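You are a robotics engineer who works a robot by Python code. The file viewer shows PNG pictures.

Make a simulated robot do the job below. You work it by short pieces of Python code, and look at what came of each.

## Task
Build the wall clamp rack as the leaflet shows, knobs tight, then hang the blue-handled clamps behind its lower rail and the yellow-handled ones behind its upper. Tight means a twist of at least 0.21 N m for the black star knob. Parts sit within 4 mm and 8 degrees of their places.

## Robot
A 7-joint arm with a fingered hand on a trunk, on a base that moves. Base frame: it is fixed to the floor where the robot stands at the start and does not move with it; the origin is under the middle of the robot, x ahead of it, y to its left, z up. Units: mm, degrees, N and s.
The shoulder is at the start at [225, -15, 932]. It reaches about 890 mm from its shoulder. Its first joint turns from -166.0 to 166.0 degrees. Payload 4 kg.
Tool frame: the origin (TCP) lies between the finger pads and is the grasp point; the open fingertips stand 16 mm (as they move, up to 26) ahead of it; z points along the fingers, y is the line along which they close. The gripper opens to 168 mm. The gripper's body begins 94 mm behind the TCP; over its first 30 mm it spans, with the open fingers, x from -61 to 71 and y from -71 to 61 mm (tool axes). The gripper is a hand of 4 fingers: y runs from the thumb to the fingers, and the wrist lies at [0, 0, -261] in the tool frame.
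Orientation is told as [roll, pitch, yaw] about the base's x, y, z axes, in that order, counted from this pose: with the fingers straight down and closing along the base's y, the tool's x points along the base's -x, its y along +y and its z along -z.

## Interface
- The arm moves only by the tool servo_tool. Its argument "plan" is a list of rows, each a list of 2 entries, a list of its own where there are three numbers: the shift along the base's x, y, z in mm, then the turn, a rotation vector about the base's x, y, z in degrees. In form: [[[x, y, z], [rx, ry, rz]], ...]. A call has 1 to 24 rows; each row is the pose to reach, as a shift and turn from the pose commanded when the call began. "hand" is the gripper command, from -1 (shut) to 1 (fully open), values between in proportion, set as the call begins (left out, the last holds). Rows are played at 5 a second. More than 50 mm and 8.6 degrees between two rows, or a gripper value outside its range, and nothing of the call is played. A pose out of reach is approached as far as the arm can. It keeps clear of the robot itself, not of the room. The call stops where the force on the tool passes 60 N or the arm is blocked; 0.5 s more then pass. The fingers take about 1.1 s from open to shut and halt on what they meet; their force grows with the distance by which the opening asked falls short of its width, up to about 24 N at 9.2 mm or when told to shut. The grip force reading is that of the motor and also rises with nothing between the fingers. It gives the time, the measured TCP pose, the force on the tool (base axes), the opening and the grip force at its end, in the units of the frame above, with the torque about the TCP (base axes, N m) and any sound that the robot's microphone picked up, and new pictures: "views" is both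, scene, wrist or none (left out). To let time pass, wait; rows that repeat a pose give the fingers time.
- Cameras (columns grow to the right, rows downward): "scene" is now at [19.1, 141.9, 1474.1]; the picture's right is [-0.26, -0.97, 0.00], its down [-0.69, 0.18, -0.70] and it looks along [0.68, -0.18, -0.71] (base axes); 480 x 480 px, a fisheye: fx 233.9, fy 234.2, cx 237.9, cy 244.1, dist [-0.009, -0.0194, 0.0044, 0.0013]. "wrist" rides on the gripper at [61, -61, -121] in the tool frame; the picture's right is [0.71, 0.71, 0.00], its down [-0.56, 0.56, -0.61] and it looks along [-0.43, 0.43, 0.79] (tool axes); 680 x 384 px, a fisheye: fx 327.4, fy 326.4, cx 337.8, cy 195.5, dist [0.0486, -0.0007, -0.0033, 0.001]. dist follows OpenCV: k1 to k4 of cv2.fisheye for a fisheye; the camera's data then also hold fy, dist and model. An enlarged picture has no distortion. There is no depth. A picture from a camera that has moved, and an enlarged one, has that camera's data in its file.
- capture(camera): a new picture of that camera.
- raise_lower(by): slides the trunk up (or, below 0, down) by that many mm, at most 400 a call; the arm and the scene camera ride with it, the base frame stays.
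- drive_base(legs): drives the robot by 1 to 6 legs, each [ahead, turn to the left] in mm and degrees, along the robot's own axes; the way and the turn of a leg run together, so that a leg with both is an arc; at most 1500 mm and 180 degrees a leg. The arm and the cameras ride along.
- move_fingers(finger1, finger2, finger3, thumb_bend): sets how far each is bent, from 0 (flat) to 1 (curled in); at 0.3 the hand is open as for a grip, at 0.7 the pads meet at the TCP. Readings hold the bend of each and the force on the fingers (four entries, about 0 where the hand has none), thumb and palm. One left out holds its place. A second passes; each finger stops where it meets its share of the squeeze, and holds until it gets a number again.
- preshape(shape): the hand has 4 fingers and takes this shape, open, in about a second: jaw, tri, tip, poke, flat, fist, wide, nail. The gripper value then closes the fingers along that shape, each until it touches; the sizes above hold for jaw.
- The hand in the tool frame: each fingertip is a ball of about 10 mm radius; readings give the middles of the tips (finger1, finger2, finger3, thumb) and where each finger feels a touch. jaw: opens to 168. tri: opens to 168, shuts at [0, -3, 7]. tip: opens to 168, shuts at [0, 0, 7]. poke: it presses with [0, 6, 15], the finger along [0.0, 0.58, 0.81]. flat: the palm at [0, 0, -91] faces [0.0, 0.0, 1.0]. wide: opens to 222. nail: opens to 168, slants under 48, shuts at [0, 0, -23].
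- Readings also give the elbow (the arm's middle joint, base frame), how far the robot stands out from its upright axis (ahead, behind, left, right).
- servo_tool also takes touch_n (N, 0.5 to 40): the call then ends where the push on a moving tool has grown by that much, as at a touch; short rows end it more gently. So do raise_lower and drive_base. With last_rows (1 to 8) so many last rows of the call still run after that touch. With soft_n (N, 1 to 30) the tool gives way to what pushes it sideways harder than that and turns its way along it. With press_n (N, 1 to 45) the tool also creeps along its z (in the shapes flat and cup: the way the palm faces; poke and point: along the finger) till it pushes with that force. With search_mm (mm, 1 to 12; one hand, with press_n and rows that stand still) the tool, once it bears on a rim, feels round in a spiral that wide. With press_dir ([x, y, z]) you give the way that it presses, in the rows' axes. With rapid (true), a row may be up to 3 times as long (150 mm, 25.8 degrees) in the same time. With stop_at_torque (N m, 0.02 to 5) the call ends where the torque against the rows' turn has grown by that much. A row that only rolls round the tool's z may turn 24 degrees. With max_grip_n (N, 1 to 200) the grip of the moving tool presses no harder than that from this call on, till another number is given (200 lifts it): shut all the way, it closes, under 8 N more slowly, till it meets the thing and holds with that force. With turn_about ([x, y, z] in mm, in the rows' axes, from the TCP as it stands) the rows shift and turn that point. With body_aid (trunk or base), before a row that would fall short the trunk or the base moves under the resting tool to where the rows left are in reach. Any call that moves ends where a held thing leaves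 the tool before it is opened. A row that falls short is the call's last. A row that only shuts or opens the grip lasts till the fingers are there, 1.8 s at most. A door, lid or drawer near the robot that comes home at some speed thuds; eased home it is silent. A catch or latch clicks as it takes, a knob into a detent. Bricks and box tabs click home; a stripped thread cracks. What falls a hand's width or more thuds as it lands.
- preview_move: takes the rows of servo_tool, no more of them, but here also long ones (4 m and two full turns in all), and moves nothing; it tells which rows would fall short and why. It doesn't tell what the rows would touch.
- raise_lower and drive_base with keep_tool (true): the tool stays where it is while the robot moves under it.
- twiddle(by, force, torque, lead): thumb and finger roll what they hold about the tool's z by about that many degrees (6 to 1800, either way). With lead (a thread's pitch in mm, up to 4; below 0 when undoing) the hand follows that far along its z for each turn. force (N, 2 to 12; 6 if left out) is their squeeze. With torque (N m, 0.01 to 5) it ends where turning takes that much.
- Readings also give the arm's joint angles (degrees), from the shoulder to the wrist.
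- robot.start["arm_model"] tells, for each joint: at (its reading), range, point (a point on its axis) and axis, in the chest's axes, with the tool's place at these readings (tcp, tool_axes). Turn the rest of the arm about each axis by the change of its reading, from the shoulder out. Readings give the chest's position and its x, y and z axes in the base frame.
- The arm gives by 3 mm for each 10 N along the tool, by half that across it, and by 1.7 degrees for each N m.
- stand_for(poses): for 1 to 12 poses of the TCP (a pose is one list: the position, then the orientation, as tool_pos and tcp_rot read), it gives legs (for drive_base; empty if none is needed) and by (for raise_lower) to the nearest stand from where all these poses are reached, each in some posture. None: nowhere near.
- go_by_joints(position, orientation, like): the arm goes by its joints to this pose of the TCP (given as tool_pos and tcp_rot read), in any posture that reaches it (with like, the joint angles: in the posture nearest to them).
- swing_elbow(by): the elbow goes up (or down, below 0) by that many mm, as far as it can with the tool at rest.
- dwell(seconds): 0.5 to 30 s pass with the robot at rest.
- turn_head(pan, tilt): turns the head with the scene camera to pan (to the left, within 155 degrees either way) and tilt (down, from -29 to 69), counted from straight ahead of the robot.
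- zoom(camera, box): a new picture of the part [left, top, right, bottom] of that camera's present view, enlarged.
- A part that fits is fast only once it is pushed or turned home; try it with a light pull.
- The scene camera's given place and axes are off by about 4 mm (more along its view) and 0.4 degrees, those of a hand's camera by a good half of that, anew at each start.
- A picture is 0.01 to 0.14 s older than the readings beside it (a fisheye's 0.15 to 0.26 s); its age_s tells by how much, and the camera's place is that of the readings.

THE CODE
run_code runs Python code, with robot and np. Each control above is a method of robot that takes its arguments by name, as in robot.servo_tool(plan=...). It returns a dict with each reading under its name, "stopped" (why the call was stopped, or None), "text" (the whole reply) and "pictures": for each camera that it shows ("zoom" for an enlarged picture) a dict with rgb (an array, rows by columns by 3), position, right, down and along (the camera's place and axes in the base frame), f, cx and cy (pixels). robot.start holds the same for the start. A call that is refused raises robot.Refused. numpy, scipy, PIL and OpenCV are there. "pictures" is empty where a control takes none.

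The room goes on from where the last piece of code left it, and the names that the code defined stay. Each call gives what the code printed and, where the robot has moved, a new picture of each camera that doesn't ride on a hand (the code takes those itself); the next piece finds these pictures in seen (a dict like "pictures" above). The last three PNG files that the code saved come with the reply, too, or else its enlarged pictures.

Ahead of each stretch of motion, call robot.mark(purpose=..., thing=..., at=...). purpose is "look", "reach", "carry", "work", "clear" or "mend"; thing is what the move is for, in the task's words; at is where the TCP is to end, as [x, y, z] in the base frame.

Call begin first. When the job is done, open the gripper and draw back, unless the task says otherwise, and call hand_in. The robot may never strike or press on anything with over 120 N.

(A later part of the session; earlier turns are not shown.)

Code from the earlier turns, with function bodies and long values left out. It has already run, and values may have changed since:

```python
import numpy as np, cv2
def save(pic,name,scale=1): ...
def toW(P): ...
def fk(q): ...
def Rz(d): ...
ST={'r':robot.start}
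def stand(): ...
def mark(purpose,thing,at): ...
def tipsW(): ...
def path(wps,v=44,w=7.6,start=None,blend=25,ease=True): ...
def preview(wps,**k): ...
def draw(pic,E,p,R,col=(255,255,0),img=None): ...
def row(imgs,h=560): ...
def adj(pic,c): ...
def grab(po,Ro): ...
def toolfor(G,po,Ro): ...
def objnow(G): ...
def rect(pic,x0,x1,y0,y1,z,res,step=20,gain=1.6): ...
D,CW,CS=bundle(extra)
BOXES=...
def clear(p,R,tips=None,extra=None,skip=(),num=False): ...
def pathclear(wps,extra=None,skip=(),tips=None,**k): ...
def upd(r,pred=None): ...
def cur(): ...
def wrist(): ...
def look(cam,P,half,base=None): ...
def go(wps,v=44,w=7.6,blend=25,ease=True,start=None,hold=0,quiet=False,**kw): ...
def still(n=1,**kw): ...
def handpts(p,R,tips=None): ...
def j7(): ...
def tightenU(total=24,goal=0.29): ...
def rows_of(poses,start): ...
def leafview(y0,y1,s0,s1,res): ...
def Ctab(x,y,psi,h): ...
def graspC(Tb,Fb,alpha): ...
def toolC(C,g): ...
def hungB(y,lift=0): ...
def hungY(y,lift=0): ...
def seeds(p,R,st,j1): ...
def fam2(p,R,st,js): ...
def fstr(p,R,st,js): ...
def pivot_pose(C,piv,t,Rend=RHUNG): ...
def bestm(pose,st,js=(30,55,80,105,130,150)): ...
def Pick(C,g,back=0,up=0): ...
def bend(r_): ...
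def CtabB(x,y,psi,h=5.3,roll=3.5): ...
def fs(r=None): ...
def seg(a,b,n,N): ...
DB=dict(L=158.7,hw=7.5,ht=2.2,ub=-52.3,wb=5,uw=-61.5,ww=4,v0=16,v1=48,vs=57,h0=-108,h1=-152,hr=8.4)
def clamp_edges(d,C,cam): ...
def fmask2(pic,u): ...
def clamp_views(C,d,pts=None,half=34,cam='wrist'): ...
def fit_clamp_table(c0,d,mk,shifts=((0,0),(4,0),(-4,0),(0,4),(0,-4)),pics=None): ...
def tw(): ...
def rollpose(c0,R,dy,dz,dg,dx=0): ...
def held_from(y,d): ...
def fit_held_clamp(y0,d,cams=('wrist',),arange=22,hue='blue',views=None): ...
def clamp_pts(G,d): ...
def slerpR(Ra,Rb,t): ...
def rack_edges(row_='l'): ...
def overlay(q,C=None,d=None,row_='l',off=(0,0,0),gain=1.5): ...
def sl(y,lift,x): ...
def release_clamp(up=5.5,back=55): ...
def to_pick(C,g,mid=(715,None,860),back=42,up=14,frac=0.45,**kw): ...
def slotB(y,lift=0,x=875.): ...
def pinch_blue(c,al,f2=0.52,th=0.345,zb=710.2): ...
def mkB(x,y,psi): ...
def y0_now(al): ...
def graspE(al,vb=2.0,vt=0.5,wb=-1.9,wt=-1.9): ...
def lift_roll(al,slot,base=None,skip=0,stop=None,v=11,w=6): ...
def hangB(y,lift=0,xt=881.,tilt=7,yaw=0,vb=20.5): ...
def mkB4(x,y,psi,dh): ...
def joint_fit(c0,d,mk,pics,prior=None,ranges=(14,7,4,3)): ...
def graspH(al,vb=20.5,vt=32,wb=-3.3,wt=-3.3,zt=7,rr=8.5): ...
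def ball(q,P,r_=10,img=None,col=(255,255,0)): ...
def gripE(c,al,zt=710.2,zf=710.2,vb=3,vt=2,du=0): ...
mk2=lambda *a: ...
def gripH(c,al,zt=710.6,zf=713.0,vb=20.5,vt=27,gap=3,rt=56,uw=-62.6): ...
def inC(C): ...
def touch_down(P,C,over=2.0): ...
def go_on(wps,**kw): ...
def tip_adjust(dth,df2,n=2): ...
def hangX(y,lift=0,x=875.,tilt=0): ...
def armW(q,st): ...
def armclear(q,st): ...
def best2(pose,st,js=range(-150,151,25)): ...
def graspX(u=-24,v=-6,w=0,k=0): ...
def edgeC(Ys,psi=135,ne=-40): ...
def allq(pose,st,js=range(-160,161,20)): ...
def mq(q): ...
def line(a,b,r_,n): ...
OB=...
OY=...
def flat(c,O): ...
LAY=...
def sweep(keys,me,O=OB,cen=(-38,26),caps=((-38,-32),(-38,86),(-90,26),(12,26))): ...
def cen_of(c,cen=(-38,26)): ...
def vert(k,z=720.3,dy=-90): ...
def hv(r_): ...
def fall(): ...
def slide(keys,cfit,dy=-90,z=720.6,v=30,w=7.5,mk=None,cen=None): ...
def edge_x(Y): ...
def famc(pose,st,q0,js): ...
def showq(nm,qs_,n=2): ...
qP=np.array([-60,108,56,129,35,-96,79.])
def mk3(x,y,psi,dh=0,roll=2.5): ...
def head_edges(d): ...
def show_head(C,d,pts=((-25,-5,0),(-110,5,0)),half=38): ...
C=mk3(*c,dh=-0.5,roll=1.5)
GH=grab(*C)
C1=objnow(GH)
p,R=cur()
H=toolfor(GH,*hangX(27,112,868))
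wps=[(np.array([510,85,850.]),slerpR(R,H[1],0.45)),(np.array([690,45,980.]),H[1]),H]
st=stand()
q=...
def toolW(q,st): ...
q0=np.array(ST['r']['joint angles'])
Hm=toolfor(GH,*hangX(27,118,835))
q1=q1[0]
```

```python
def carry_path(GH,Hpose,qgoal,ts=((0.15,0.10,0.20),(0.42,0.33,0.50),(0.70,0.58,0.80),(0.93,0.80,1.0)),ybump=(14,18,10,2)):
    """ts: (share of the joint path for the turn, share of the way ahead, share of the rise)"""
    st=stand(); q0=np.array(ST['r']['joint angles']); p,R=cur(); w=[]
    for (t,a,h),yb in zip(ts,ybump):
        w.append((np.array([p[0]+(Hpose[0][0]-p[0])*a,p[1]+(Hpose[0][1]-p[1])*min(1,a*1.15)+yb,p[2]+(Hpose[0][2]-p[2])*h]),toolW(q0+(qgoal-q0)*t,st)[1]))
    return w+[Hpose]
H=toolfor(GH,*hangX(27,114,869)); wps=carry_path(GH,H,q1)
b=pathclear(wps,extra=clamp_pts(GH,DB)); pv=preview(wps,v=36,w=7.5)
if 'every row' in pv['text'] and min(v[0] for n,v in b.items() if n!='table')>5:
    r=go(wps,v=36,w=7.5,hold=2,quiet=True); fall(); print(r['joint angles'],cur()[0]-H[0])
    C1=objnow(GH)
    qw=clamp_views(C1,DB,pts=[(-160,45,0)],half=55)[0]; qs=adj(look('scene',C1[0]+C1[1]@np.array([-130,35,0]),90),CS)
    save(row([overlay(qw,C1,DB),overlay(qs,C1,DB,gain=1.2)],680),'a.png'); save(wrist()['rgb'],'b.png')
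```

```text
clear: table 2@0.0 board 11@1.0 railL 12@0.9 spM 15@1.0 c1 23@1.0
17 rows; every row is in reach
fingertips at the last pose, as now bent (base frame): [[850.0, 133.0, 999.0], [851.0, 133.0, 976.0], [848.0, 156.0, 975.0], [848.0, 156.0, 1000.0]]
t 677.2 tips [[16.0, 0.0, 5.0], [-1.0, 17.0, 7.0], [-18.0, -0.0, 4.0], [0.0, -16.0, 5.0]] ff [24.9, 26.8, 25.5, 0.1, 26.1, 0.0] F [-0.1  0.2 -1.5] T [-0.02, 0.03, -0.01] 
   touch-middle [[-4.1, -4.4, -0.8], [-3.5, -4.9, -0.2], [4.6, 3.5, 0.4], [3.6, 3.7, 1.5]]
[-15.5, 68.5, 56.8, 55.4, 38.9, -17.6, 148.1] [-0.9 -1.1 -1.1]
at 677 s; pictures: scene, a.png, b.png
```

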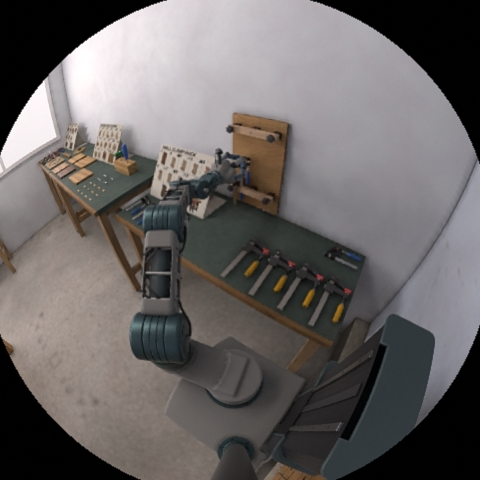

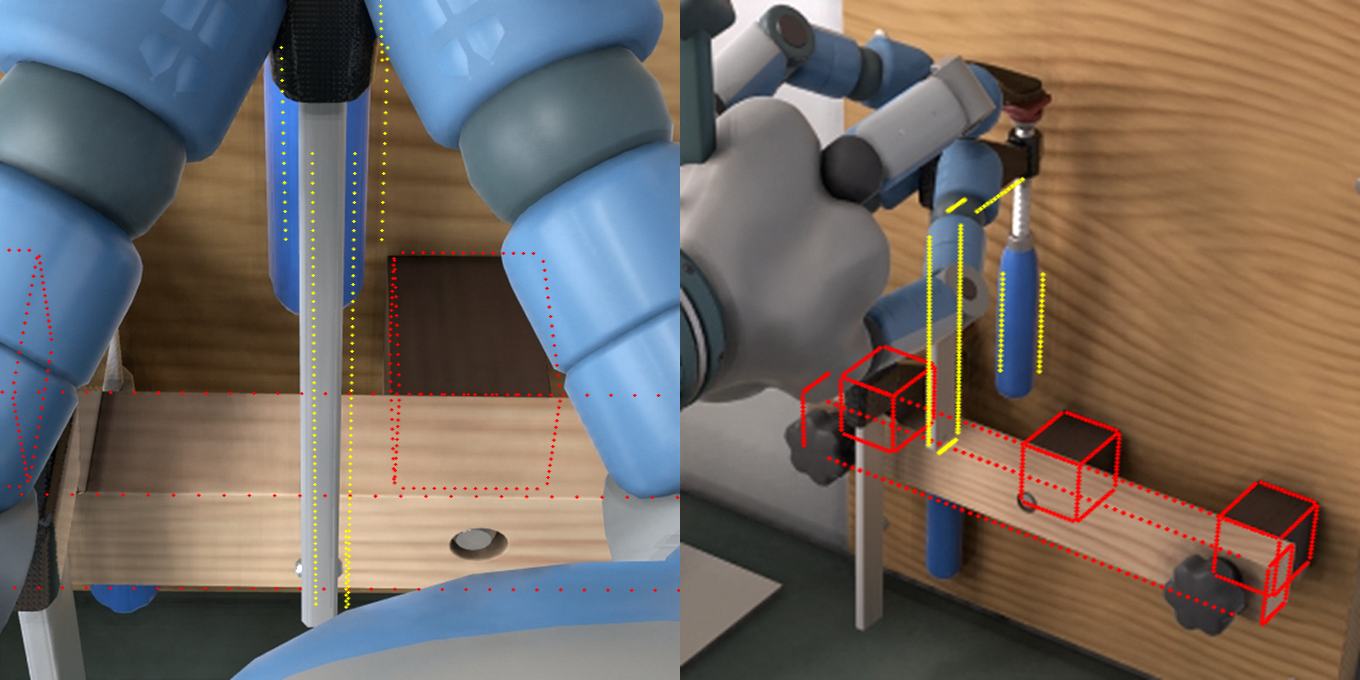

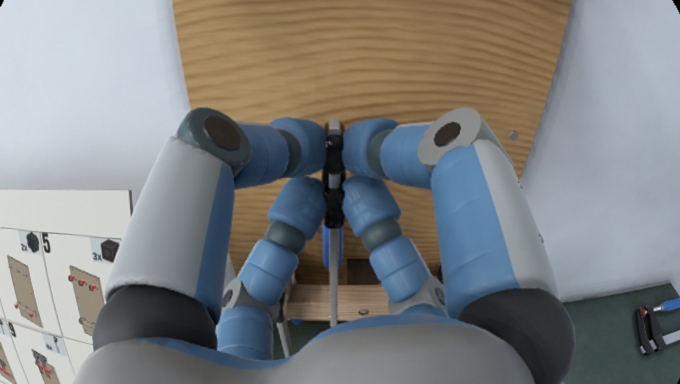

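```python
def lower_in(GH,y_in,y_end,x_in=870,x_end=875.5,tilt=0,hang=hangX,lifts=(100,40,9,3),v=20):
    wps=[toolfor(GH,*hang(y_in,lifts[0],x_in,tilt)),toolfor(GH,*hang(y_in,lifts[1],x_in,tilt)),toolfor(GH,*hang(y_in,lifts[2],(x_in+x_end)/2,tilt)),toolfor(GH,*hang(y_end,lifts[3],x_end,tilt))]
    mark('carry','clamp',wps[-1][0]+[0,0,-3])
    r=go(wps,v=v,blend=3,quiet=True); fall()
    if r['stopped'] or np.linalg.norm(toW(r['contact_force'])-[0,0,-W0])>3: return r
    r=upd(robot.servo_tool(plan=[[[0,0,-1.0*i],[0,0,0]] for i in range(1,9)],touch_n=3.0)); r=still(1); fall(); print(objnow(GH)[0]-hang(y_end,0,x_end,tilt)[0]); return r
W0=1.8
r=lower_in(GH,23,18.5)
C1=objnow(GH)
qw=clamp_views(C1,DB,pts=[(-90,25,0)],half=60)[0]; qs=adj(look('scene',C1[0]+C1[1]@np.array([-80,35,0]),90),CS)
save(row([overlay(qw,C1,DB),overlay(qs,C1,DB,gain=1.2)],680),'a.png')
```

```text
t 679.1 tips [[16.0, 0.0, 5.0], [-1.0, 17.0, 7.0], [-18.0, -0.0, 4.0], [0.0, -16.0, 5.0]] ff [24.6, 26.8, 25.5, 0.0, 26.1, 0.0] F [-0.4 -0.7 -2. ] T [-0.01, 0.08, 0.03] 
   touch-middle [[-4.4, -4.4, 0.0], [-2.5, -4.8, -0.7], [4.7, 4.1, 0.2], [3.1, 3.7, 0.8]]
t 681.6 tips [[16.0, 0.0, 5.0], [-1.0, 17.0, 7.0], [-18.0, -0.0, 4.0], [0.0, -16.0, 5.0]] ff [25.7, 27.7, 26.9, 0.1, 26.2, 0.0] F [-0.2 -0.1 -1.5] T [0.03, 0.08, 0.01] 
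   touch-middle [[-4.8, -4.6, 0.0], [-3.4, -3.9, -0.5], [5.0, 4.7, 0.2], [3.8, 3.6, 0.9]]
[-0.2 -0.1 -0. ]
at 682 s; pictures: scene, a.png
```

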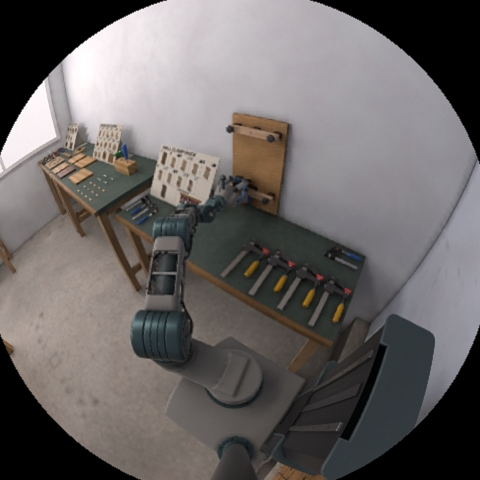

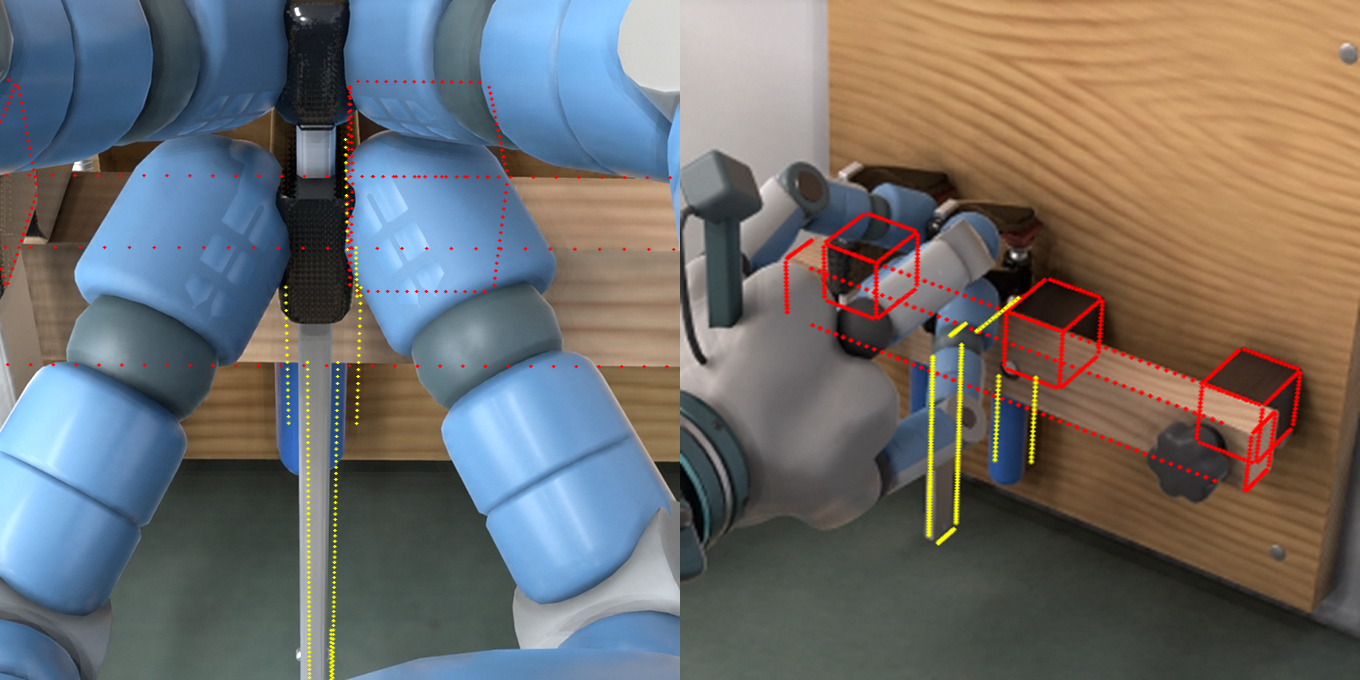

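```python
def let_go(ro=26,back=55,down=1.0):
    p,R=cur()
    r=upd(robot.servo_tool(plan=[[[0,0,-down],[0,0,0]]]*3)); print('seat',np.round(toW(r.get('mean force',r['contact_force'])),1))
    mark('clear','clamp',p-back*R[:,2])
    r=still(2,hand=hv(ro)); fall()
    r=go_on([(p-back*R[:,2],R)],v=16,hold=1,quiet=True); fall(); return r
r=let_go()
def rack_view(y,z=830,half=90,row_='l'):
    qw=adj(look('wrist',np.array([890,y,z]),half*0.8),CW); qs=adj(look('scene',np.array([900,y,z]),half),CS)
    save(row([np.clip(qw['rgb']*1.5,0,255).astype('u1'),np.clip(qs['rgb']*1.3,0,255).astype('u1')],680),'a.png')
rack_view(40)
```

```text
seat [-0.4  0.1 -1.6]
t 684.0 tips [[27.0, -0.0, 7.0], [-0.0, 26.0, 7.0], [-26.0, 0.0, 7.0], [-0.0, -24.0, 7.0]] ff [0.0, 0.0, 0.0, 0.0, 0.0, 0.0] F [-0.2 -0.1 -0.6] T [0.02, -0.0, 0.03] 
t 685.6 tips [[27.0, -0.0, 7.0], [-0.0, 26.0, 7.0], [-26.0, 0.0, 7.0], [-0.0, -24.0, 7.0]] ff [0.0, 0.1, 0.0, 0.0, 0.0, 0.1] F [-0.8 -0.8  0.4] T [0.01, -0.03, 0.03]
at 686 s; pictures: scene, a.png
```

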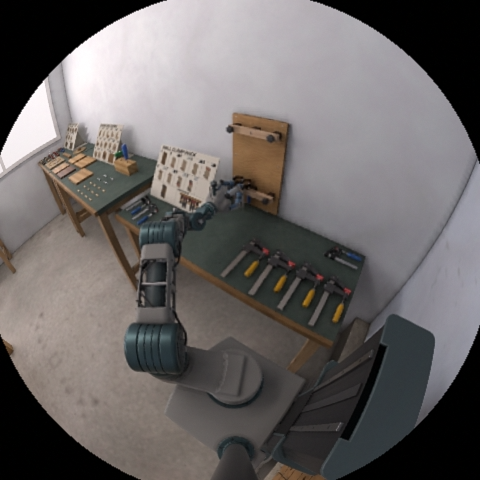

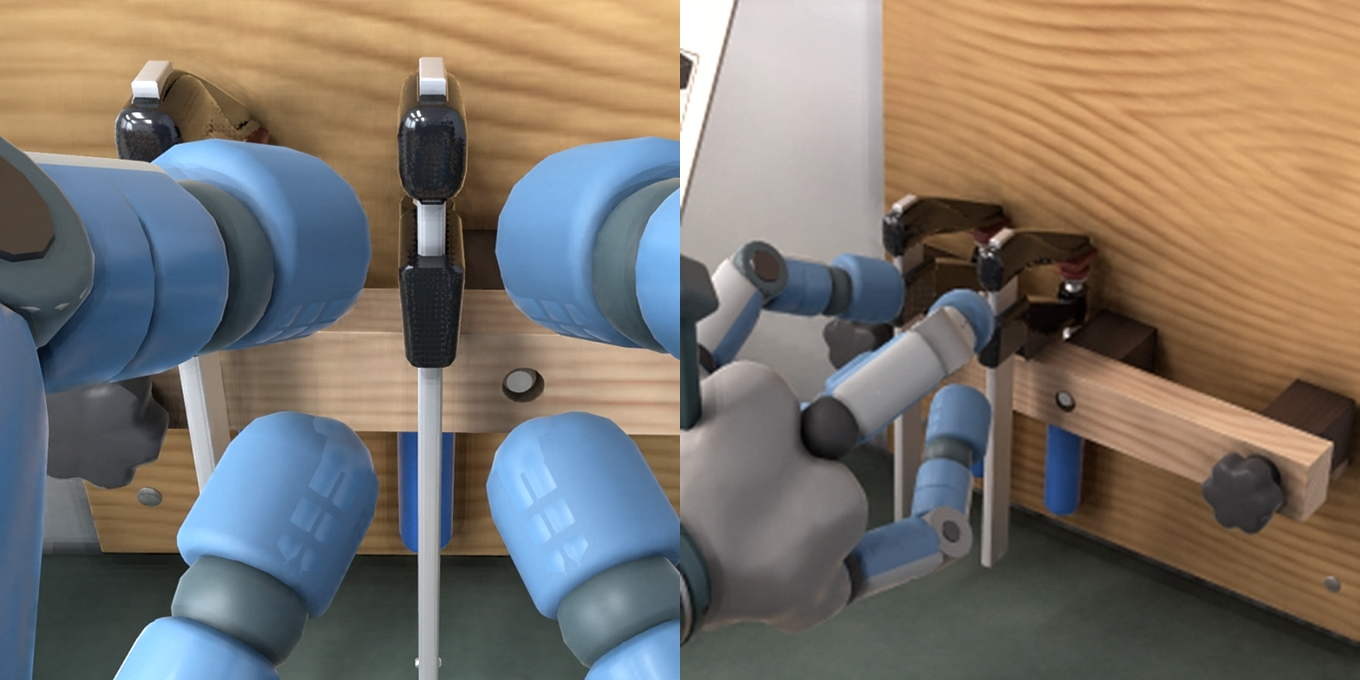

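```python
print(BOXES['c1'])
def box_clamp(name,y,top=834.6,d=DB,x=875.):
    BOXES[name]=([x-12,y-6,top+62.6-d['L']],[x+66,y+6,top+62.6])
box_clamp('c2',21); LAY.pop('B5')
C1=hangX(21); qs=adj(look('scene',np.array([900,40,840.]),90),CS); qw=adj(look('wrist',np.array([875,21,860.]),50),CW)
ims=[draw(k,clamp_edges(DB,C1,toW(k['position']))+head_edges(DB),*C1) for k in (qw,qs)]
save(row(ims,600),'a.png')
c6=LAY['B6'][0]; C=mk3(*c6)
qs=[adj(look('scene',C[0]+C[1]@np.array([-80,25,0]),90),CS)]
c6,im=fit_clamp_table(c6,DB,mk3,pics=qs,shifts=((0,0),(5,0),(-5,0),(0,5),(0,-5))); save(im,'c.png')
q=adj(look('scene',np.array([700,-330,705.]),330),CS); save(rect(q,470,970,-620,0,712,0.55,step=50,gain=1.3),'b.png')
```

```text
((864, 58, 736), (942, 76, 900))
clamp (array([ 856.4, -419.3,   89.9]), 0.47992601550227393, 189)
at 686 s; pictures: a.png, c.png, b.png
```

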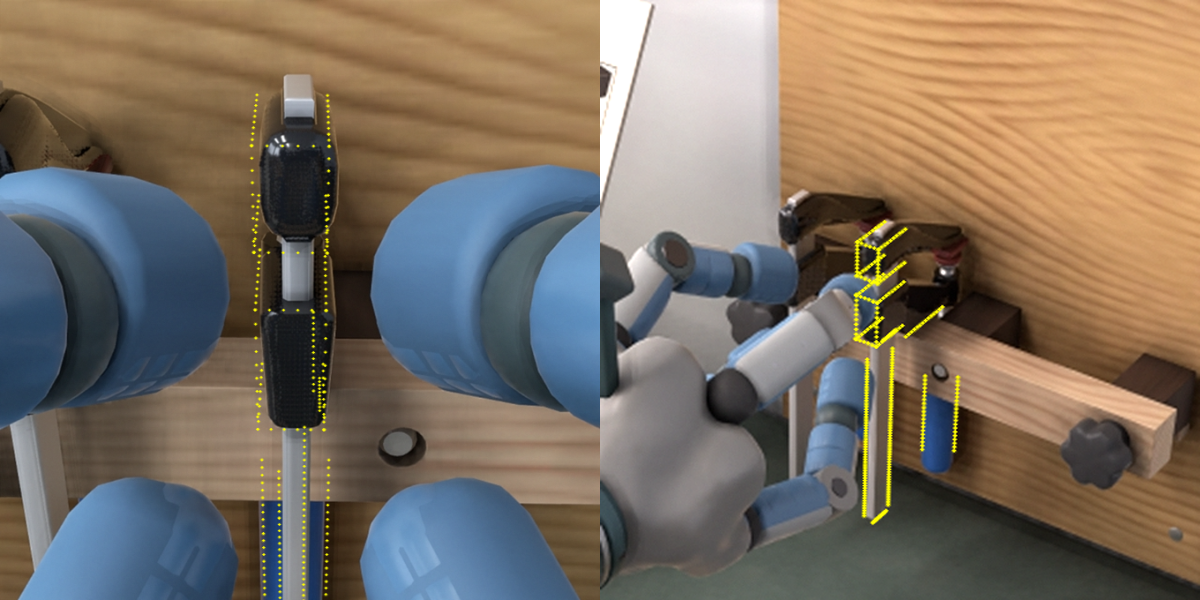

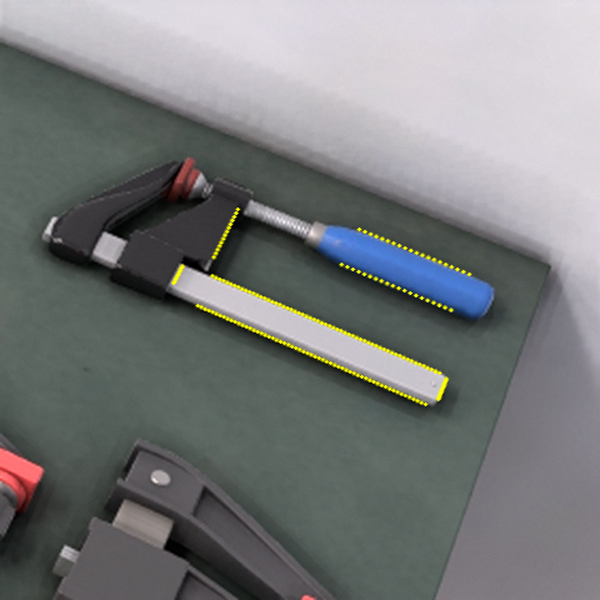

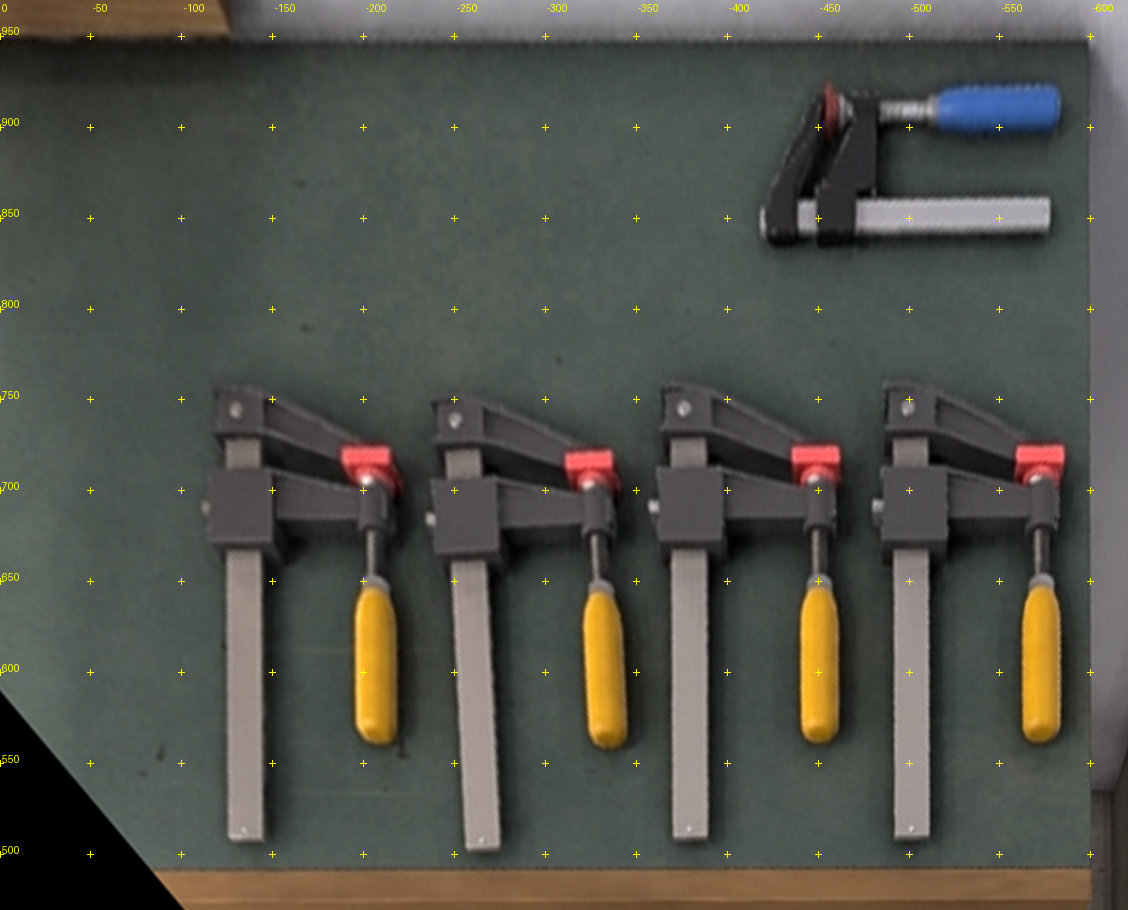

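```python
LAY['B6']=(tuple(c6),OB)
for n,cc in (('Y1',(757,-132,1)),('Y2',(751,-252,2.5)),('Y3',(758,-376,0.5)),('Y4',(759,-499,0.5))): LAY[n]=(cc,OY)
CEN6=(-45,21); k6=cen_of(c6,CEN6); print(k6)
A=vert((k6[0]-6,k6[1],k6[2]),750,dy=-158)
st=stand(); qs_=sorted(allq(A,st),key=lambda q:-mq(q)); showq('B6',qs_,6)
q0=np.array(ST['r']['joint angles']); q1=[q for q in qs_ if q[1]>10][0]; print(q0,q1.round())
tips56=np.array([[56,0,7],[0,56,7],[-56,0,7],[0,-56,7.]])
for t in np.linspace(0,1,7):
    pp,RR=toolW(q0+(q1-q0)*t,st); print(round(t,2),pp.round(),RR[:,2].round(2),clear(pp,RR,tips=tips56))
p,R=cur()
wps=[(np.array([770,-60,880.]),toolW(q0+(q1-q0)*0.25,st)[1]),(np.array([790,-250,850.]),toolW(q0+(q1-q0)*0.62,st)[1]),(np.array([850,-440,785.]),A[1]),A]
b=pathclear(wps,tips=tips56); pv=preview(wps)
```

```text
(np.float64(877.3264335457542), np.float64(-464.33842223090585), np.float64(89.8737753438499))
   B6 47:[100, -6, 49, 64, 0, 67, 64] | 45:[80, 20, 51, 60, 0, 69, 58] | 42:[120, -32, 55, 53, 0, 72, 70] | 32:[60, 46, 63, 38, 0, 79, 52]
[-25.   75.3  66.9  61.6  46.  -28.5 161.4] [80. 20. 51. 60. -0. 69. 58.]
0.0 [807.  18. 875.] [ 1.  0. -0.] c1 40 c2 48 knL 51
0.17 [881. -55. 825.] [ 0.9 -0.1 -0.3] c2 -8 knR 0 railL 6
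0.33 [ 929. -131.  781.] [ 0.8 -0.2 -0.5] board -22 railL -14 spR -1
0.5 [ 952. -210.  749.] [ 0.7 -0.2 -0.7] board -42 table -6 railL 14
0.67 [ 949. -291.  733.] [ 0.4 -0.2 -0.9] board -49 table -11 spR 94
0.83 [ 922. -376.  733.] [ 0.2 -0.1 -1. ] board -36 table 3 railL 167
1.0 [ 871. -464.  750.] [ 0.  0. -1.] board 9 table 31 railL 252
clear: board 9@1.0 table 32@1.0 c1 42@0.0 c2 46@0.1 knL 54@0.0
19 rows; every row is in reach
fingertips at the last pose, as now bent (base frame): [[948.0, -326.0, 743.0], [939.0, -362.0, 744.0], [903.0, -352.0, 743.0], [913.0, -318.0, 743.0]]
at 686 s; pictures: scene
```

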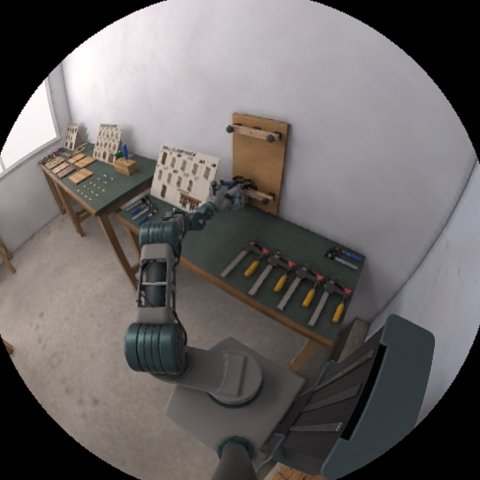

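```python
mark('reach','blue-handled clamp',vert(k6)[0])
r=go(wps,hand=hv(55),hold=2,quiet=True); fall(); print(r['joint angles'],cur()[0]-A[0])
C=mk3(*c6,roll=1.5); mk4=lambda *a:mk3(*a,roll=1.5)
cW,im2=fit_clamp_table(c6,DB,mk4,shifts=((0,0),(2,0),(0,2),(0,-2),(-2,0)),pics=clamp_views(C,DB,pts=[(-62,15,0),(-125,15,0)],half=36))
save(im2,'a.png'); save(wrist()['rgb'],'b.png')
```

```text
t 689.9 tips [[55.0, 0.0, 7.0], [0.0, 54.0, 6.0], [-55.0, -0.0, 8.0], [-0.0, -55.0, 7.0]] ff [0.2, 0.0, 0.0, 0.1, 0.1, 0.0] F [ 0.3 -0.1 -0.4] T [0.03, -0.03, 0.01] 
[61.4, 43.6, 61.7, 40.0, 1.6, 78.4, 51.4] [-0.4  0.  -0.5]
clamp (array([ 853.9, -420. ,   89.8]), 0.6902623274563093, 109)
at 690 s; pictures: scene, a.png, b.png
```

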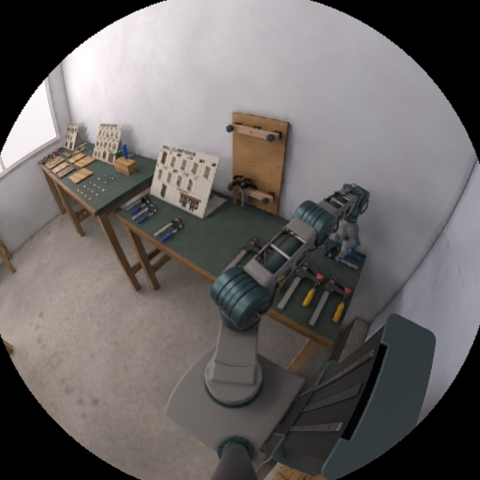

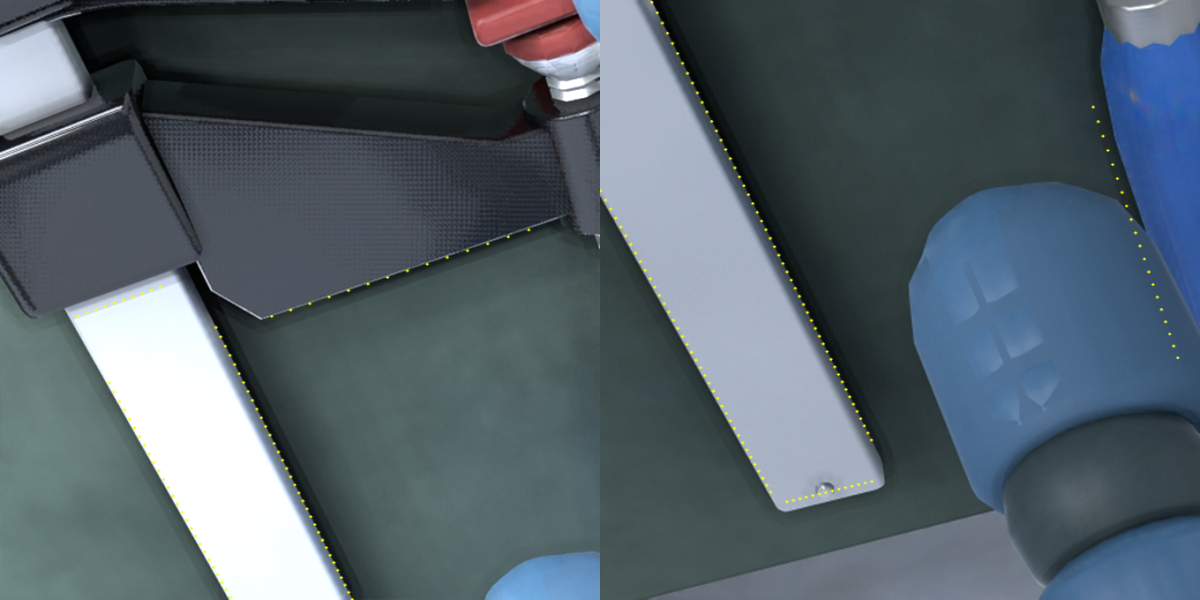

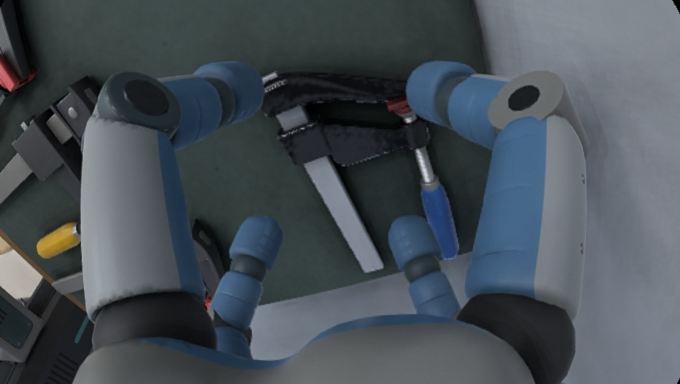

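```python
c=np.array([854.3,-419.8,89.8]); C=mk4(*c); CEN6=(-41,19.5); k6=cen_of(c,CEN6)
P=vert(k6,719.9,dy=-158)
r=go([(P[0]+[0,0,16],P[1]),P],v=10,blend=4,quiet=True,hold=1,touch_n=3); fall(); print(cur()[0]-P[0])
if abs(cur()[0][2]-P[0][2])<1.5:
    r=still(2,hand=-1,max_grip_n=10); r=still(2); fall()
save(wrist()['rgb'],'b.png')
```

```text
t 691.7 tips [[55.0, 0.0, 7.0], [0.0, 54.0, 6.0], [-55.0, -0.0, 8.0], [-0.0, -55.0, 7.0]] ff [0.0, 0.1, 0.0, 0.0, 0.2, 0.1] F [-0.2  0.4 -0.6] T [0.03, -0.01, 0.0] 
[-0.9  0.6  0.1]
t 693.8 tips [[47.0, -0.0, 6.0], [-0.0, 34.0, 6.0], [-39.0, 0.0, 6.0], [1.0, -48.0, 6.0]] ff [6.7, 7.5, 6.5, 0.0, 5.7, 0.0] F [ 0.   0.  -0.2] T [0.02, 0.01, 0.0] 
   touch-middle [[-4.0, 5.1, 0.9], [3.7, -5.7, 2.5], [5.9, 1.5, 1.1], [-1.6, 6.4, 1.3]]
at 694 s; pictures: scene, b.png
```

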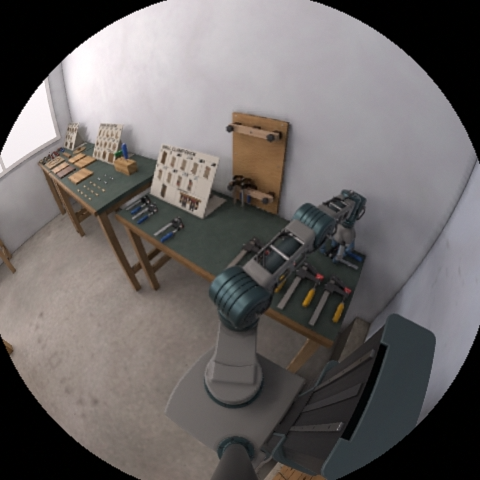

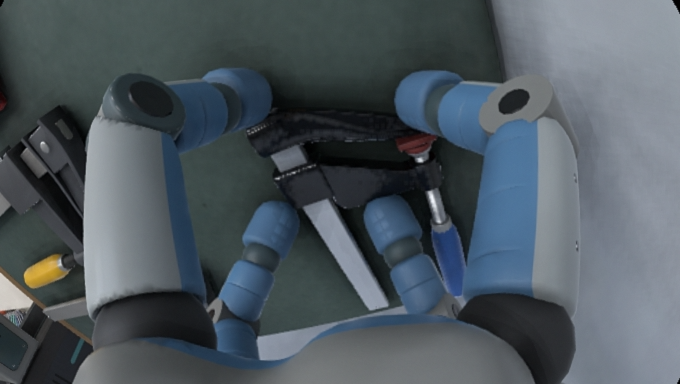

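```python
cW,im2=fit_clamp_table(c,DB,mk4,shifts=((0,0),(2,0),(0,2),(0,-2),(-2,0)),pics=clamp_views(C,DB,pts=[(-62,10,0),(-125,5,0)],half=36)); c=cW; C=mk4(*c)
caps=[tuple((C[1].T@(t-C[0]))[:2]+4*(C[1].T@(t-cur()[0]))[:2]/np.linalg.norm((C[1].T@(t-cur()[0]))[:2])) for t in tipsW()]
ce=(440.5,110,135)
keys=[cen_of(c,CEN6),(838,-380,95),(817,-235,112),(816,-75,113),(765,-15,118),(640,45,128),cen_of(ce,CEN6)]
sweep(keys,'B6',cen=CEN6,caps=caps)
def slide_wps(keys,cfit,cen,z):
    k0=cen_of(cfit,cen); p,R=cur(); wps=[]
    for k in keys:
        Q=Rz(k[2]-k0[2]); d=p-[k0[0],k0[1],p[2]]; Rn=Q@R; y=Rn[:,1]*[1,1,0]; y/=np.linalg.norm(y); zz=np.array([0,0,-1.])
        wps.append((np.array([k[0],k[1],z])+Q@d,np.array([np.cross(y,zz),y,zz]).T))
    return wps
wps=slide_wps(keys[1:],c,CEN6,726); b=pathclear(wps,blend=15); pv=preview(wps,v=36,blend=15)
p,R=cur(); mark('carry','blue-handled clamp',wps[-1][0])
r=go([(p+[0,0,6],R)],v=4,hold=2,quiet=True); fall()
save(wrist()['rgb'],'b.png')
```

```text
clamp (array([ 853.5, -421.9,   89.7]), 0.9539332943199823, 146)
sweep: Y1 10 Y2 20 Y3 25
clear: table 3@0.0 knR 8@0.4 c2 10@0.5 board 15@0.0 lR 18@0.4
23 rows; every row is in reach
fingertips at the last pose, as now bent (base frame): [[476.0, 207.0, 720.0], [496.0, 153.0, 720.0], [453.0, 123.0, 720.0], [416.0, 175.0, 720.0]]
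t 695.5 tips [[41.0, -0.0, 5.0], [0.0, 28.0, 6.0], [-31.0, -0.0, 6.0], [0.0, -42.0, 5.0]] ff [7.1, 5.7, 5.5, 0.1, 4.8, 0.0] F [0.1 0.2 1.7] T [-0.01, -0.01, 0.0] 
   touch-middle [[0.6, 5.2, 11.3], [5.9, -0.6, 9.6], [-0.9, -0.2, 9.3], [-6.5, -1.9, 11.2]]
at 696 s; pictures: scene, b.png
```

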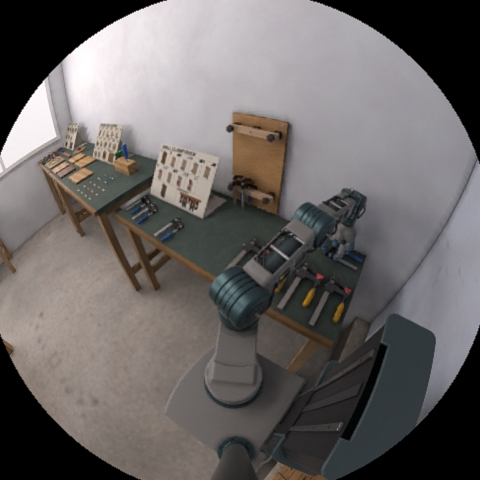

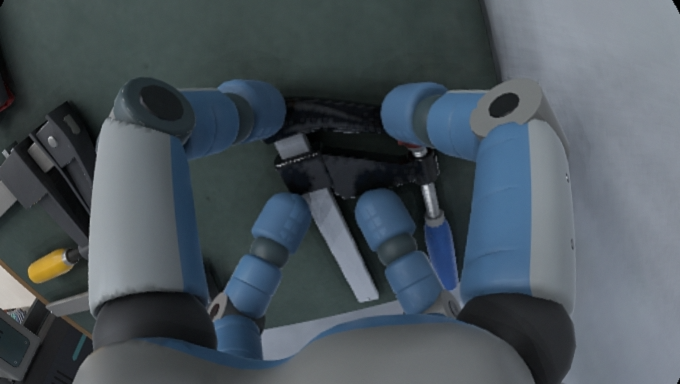

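```python
p,R=cur(); mark('mend','blue-handled clamp',P[0])
r=still(2,hand=hv(55)); fall()
cW,im2=fit_clamp_table(c,DB,mk4,shifts=((0,0),(2,0),(0,2),(0,-2),(-2,0)),pics=clamp_views(C,DB,pts=[(-62,10,0),(-125,5,0)],half=36)); c=cW; C=mk4(*c)
k6=cen_of(c,CEN6); P=vert(k6,719.9,dy=-158); print(P[0],p)
r=go([P],v=5,quiet=True,hold=1); fall()
def set_r(rs):
    r=upd(robot.move_fingers(**{n:bend(x) for n,x in zip(('finger1','finger2','finger3','thumb_bend'),rs) if x is not None})); return r
r=set_r((47.5,33.5,40,48.5)); r=still(1); fall()
save(wrist()['rgb'],'b.png')
```

```text
t 696.7 tips [[54.0, 0.0, 7.0], [-1.0, 54.0, 8.0], [-55.0, 0.0, 7.0], [1.0, -54.0, 6.0]] ff [0.0, 0.0, 0.1, 0.1, 0.1, 0.1] F [0.7 0.1 1. ] T [0.01, 0.01, 0.02] 
clamp (array([ 856.5, -420.5,   86.7]), 1.0049552589368091, 123)
[ 873.6 -462.5  719.9] [ 873.1 -459.7  727.1]
t 697.8 tips [[54.0, 0.0, 7.0], [-1.0, 54.0, 8.0], [-55.0, 0.0, 7.0], [0.0, -55.0, 6.0]] ff [0.1, 0.1, 0.0, 0.1, 0.3, 0.1] F [ 0.1  0.8 -0.3] T [0.04, -0.03, 0.01] 
   touch-middle [None, None, None, [-1.3, 8.2, 2.9]]
t 700.2 tips [[47.0, -1.0, 7.0], [-0.0, 37.0, 7.0], [-41.0, -0.0, 8.0], [-0.0, -50.0, 6.0]] ff [0.0, 0.7, 0.1, 0.0, 0.0, 0.0] F [ 0.3 -0.2 -0.3] T [0.01, -0.01, 0.02] 
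   touch-middle [None, [3.6, -7.2, 2.1], None, None]
at 700 s; pictures: scene, b.png
```

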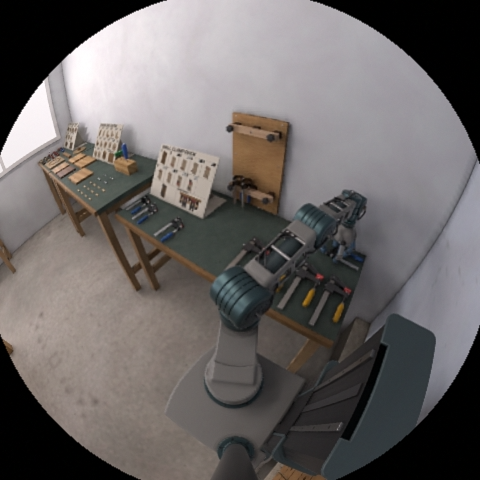

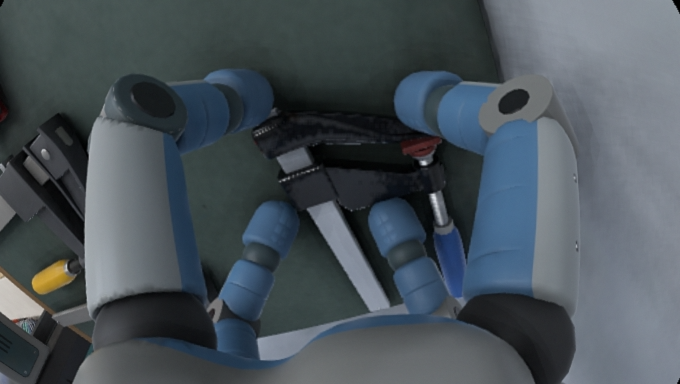

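```python
c_h=np.array([*flat((k6[0],k6[1],c[2]),np.array([[41,-19.5,0.]]))[0,:2],c[2]])
keys=[(838,-380,93),(817,-235,110),(816,-75,111),(765,-15,118),(640,45,128),cen_of((465,105,134),CEN6)]
wps=slide_wps(keys,c,CEN6,720.3); b=pathclear(wps,blend=15); pv=preview(wps,v=32,blend=15)
mark('carry','blue-handled clamp',wps[-1][0])
if 'every row' in pv['text']:
    r=go(wps,v=32,blend=15,hold=2,quiet=True); fall(); print(r['joint angles'],cur()[0]-wps[-1][0])
    C=mk4(465,105,134)
    cW,im2=fit_clamp_table((465,105,134),DB,mk4,shifts=((0,0),(3,3),(-3,-3),(3,-3),(-3,3)),pics=clamp_views(C,DB,pts=[(-62,10,0),(-125,5,0)],half=36))
    save(im2,'a.png'); save(wrist()['rgb'],'b.png')
```

```text
clear: table 1@0.2 knR 7@0.4 c2 11@0.6 board 14@0.0 lR 16@0.4
25 rows; every row is in reach
fingertips at the last pose, as now bent (base frame): [[503.0, 204.0, 713.0], [527.0, 147.0, 713.0], [479.0, 118.0, 713.0], [442.0, 171.0, 713.0]]
t 706.2 tips [[46.0, 0.0, 7.0], [0.0, 38.0, 6.0], [-41.0, -0.0, 8.0], [-0.0, -50.0, 6.0]] ff [0.8, 1.2, 0.1, 0.1, 0.0, 0.0] F [ 0.2 -0.1  0.2] T [-0.03, -0.03, 0.02] 
   touch-middle [[-6.2, 3.5, -0.7], [3.0, -7.6, 1.5], None, None]
[-10.7, 55.6, 43.6, 80.0, 0.2, 56.6, 68.6] [ 0.4 -0.2  0.1]
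clamp (array([469.8, 105.2, 132.6]), 0.5346018246033843, 103)
at 706 s; pictures: scene, a.png, b.png
```

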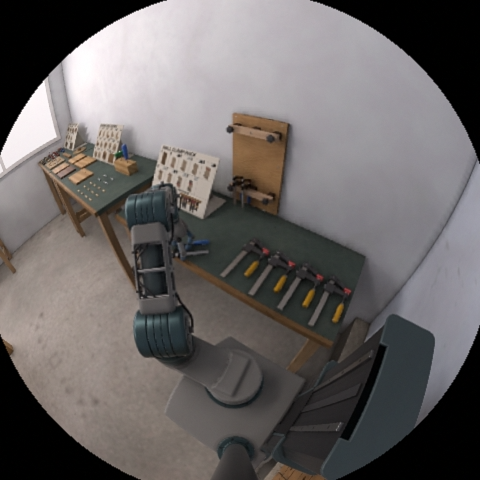

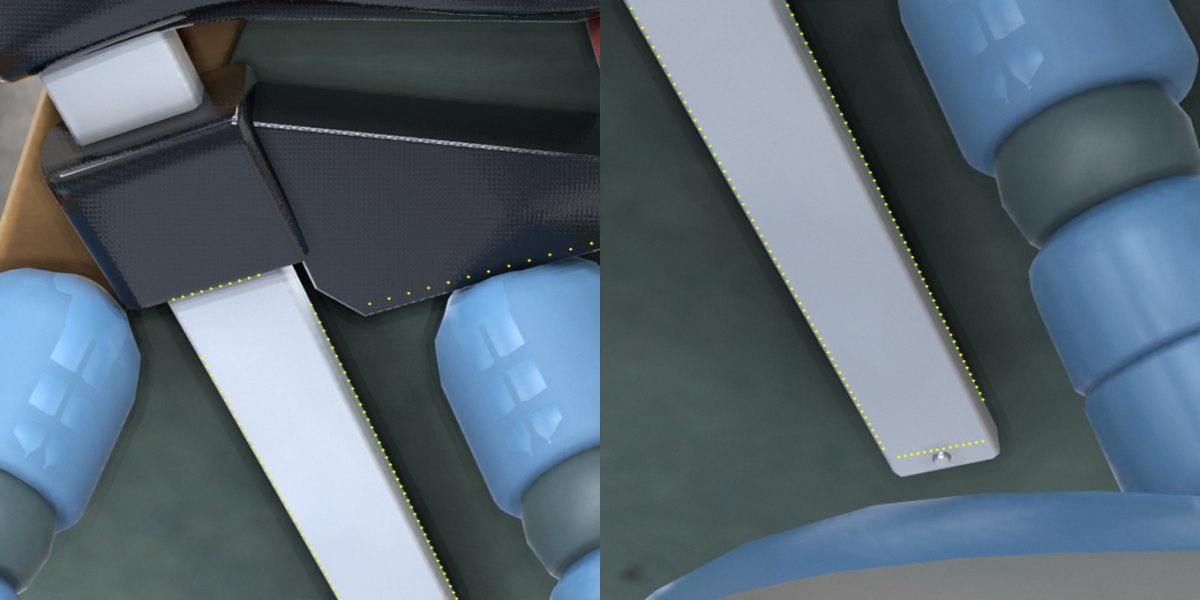

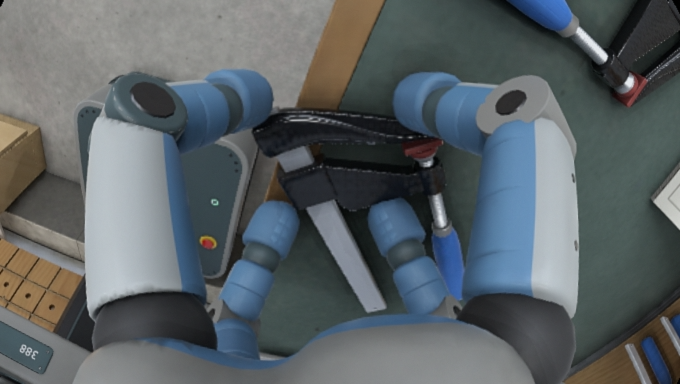

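```python
c=np.array([470.3,104.7,132.6]); ce=np.array([441.,108,135])
wps=slide_wps([cen_of(ce,CEN6)],c,CEN6,720.3)
r=go(wps,v=10,hold=2,quiet=True); fall()
C=mk4(*ce); cW,im2=fit_clamp_table(ce,DB,mk4,shifts=((0,0),(2,2),(-2,-2)),pics=clamp_views(C,DB,pts=[(-62,10,0),(-125,5,0)],half=36))
save(im2,'a.png')
def to_edge_pick(C,g,ro=26.5,up=28,qref=qP,back=26,js=range(-100,-19,10),extra_up=0):
    st=stand(); p,R=cur(); Pk=toolC(C,g); z=Pk[1][:,2]; q0=np.array(ST['r']['joint angles'])
    A=(Pk[0]-back*z,Pk[1]); q1=famc(A,st,qref,js)[0]
    o=lambda t:toolW(q0+(q1-q0)*t,st)[1]
    wps=[(Pk[0]-20*z+[0,0,62+extra_up],o(0.35)),(Pk[0]-58*z+[0,0,42+extra_up/2],o(0.72)),(Pk[0]-58*z+[0,0,8],Pk[1]),A]
    return wps,q1
def hand_vs(C,O,wps,tips,start=None,top=13):
    """least distance of the hand from the flat clamp and from the bench's slab along a path"""
    Q=np.c_[O[:,:2],np.zeros(len(O))]@C[1].T+C[0]; best=[999,999]
    for p,R in path(wps,v=8,w=2,ease=False,start=start,blend=15):
        P,rad=handpts(p,R,tips); rad=rad+1
        best[0]=min(best[0],(np.linalg.norm(P[:,None]-Q[None],axis=2)-rad[:,None]-O[None,:,2]).min())
        best[1]=min(best[1],(np.hypot(np.maximum(482-P[:,0],0),np.maximum(P[:,2]-700.5,0))-rad).min())
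    print('hand from clamp %.0f, bench %.0f'%tuple(best)); return best
gX=graspX(u=-23.5,v=-5,k=-1)
p,R=cur(); S0=(p+[0,0,26],R)
wps,q1=to_edge_pick(mk3(*cW,dh=-0.5,roll=1.5),gX); print(q1.round())
hand_vs(C,OB,wps,tips56*[27/56,27/56,1],start=S0); pv=preview([S0]+wps)
```

```text
t 707.7 tips [[46.0, 0.0, 7.0], [0.0, 38.0, 6.0], [-41.0, -0.0, 8.0], [-0.0, -50.0, 6.0]] ff [0.9, 0.9, 0.0, 0.0, 0.0, 0.0] F [0.8 0.1 0. ] T [0.0, 0.02, 0.02] 
   touch-middle [[-5.1, 5.0, -0.6], [3.4, -7.8, 1.7], None, None]
clamp (array([441.1, 107.3, 135. ]), 0.9755459101535789, 148)
[-70. 114.  74. 107. -14. -92.  30.]
hand from clamp 13, bench 21
16 rows; every row is in reach
fingertips at the last pose, as now bent (base frame): [[395.0, 146.0, 737.0], [443.0, 111.0, 731.0], [446.0, 110.0, 676.0], [395.0, 148.0, 669.0]]
at 708 s; pictures: scene, a.png
```

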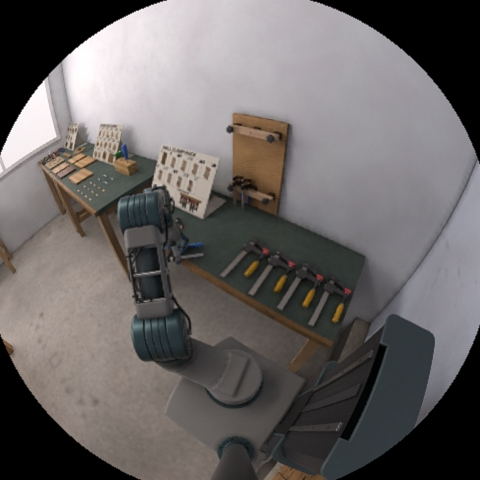

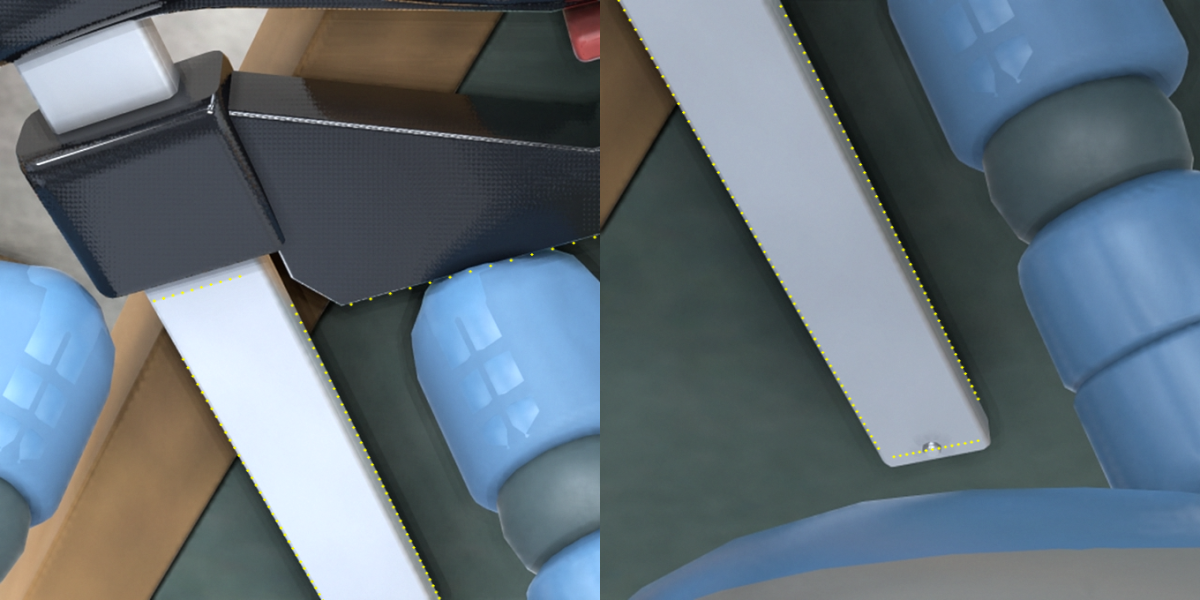

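```python
c=cW.copy(); C=mk3(*c,dh=-0.5,roll=1.5); Pk=toolC(C,gX)
mark('clear','blue-handled clamp',S0[0])
r=go_on([(p+[0,0,1.5],R),S0],v=10,blend=1,hand=hv(54),quiet=True); fall()
mark('reach','blue-handled clamp',Pk[0])
r=go(wps,v=30,blend=15,hand=hv(26.5),hold=2,quiet=True); fall(); print(r['joint angles'],cur()[0]-wps[-1][0])
save(show_head(C,DB),'a.png')
qs=[adj(look('scene',C[0]+C[1]@np.array([-80,25,0]),90),CS)]
cS,im=fit_clamp_table(c,DB,mk3,pics=qs); save(im,'c.png')
```

```text
t 709.0 tips [[53.0, 1.0, 7.0], [-0.0, 54.0, 6.0], [-54.0, -0.0, 7.0], [0.0, -54.0, 6.0]] ff [0.0, 0.1, 0.0, 0.0, 0.1, 0.0] F [ 1.2 -0.1  0.5] T [-0.0, -0.02, 0.03] 
t 712.6 tips [[26.0, -0.0, 7.0], [-0.0, 26.0, 8.0], [-25.0, 0.0, 7.0], [0.0, -26.0, 7.0]] ff [0.0, 0.0, 0.0, 0.1, 0.0, 0.0] F [ 0.2  0.3 -0.3] T [-0.01, 0.02, -0.01] 
[-78.7, 124.5, 76.6, 100.2, -29.1, -88.1, 15.3] [-0.4 -1.1  0.2]
clamp (array([440.2, 107.6, 135.3]), 0.46418185550062674, 185)
at 713 s; pictures: scene, a.png, c.png
```

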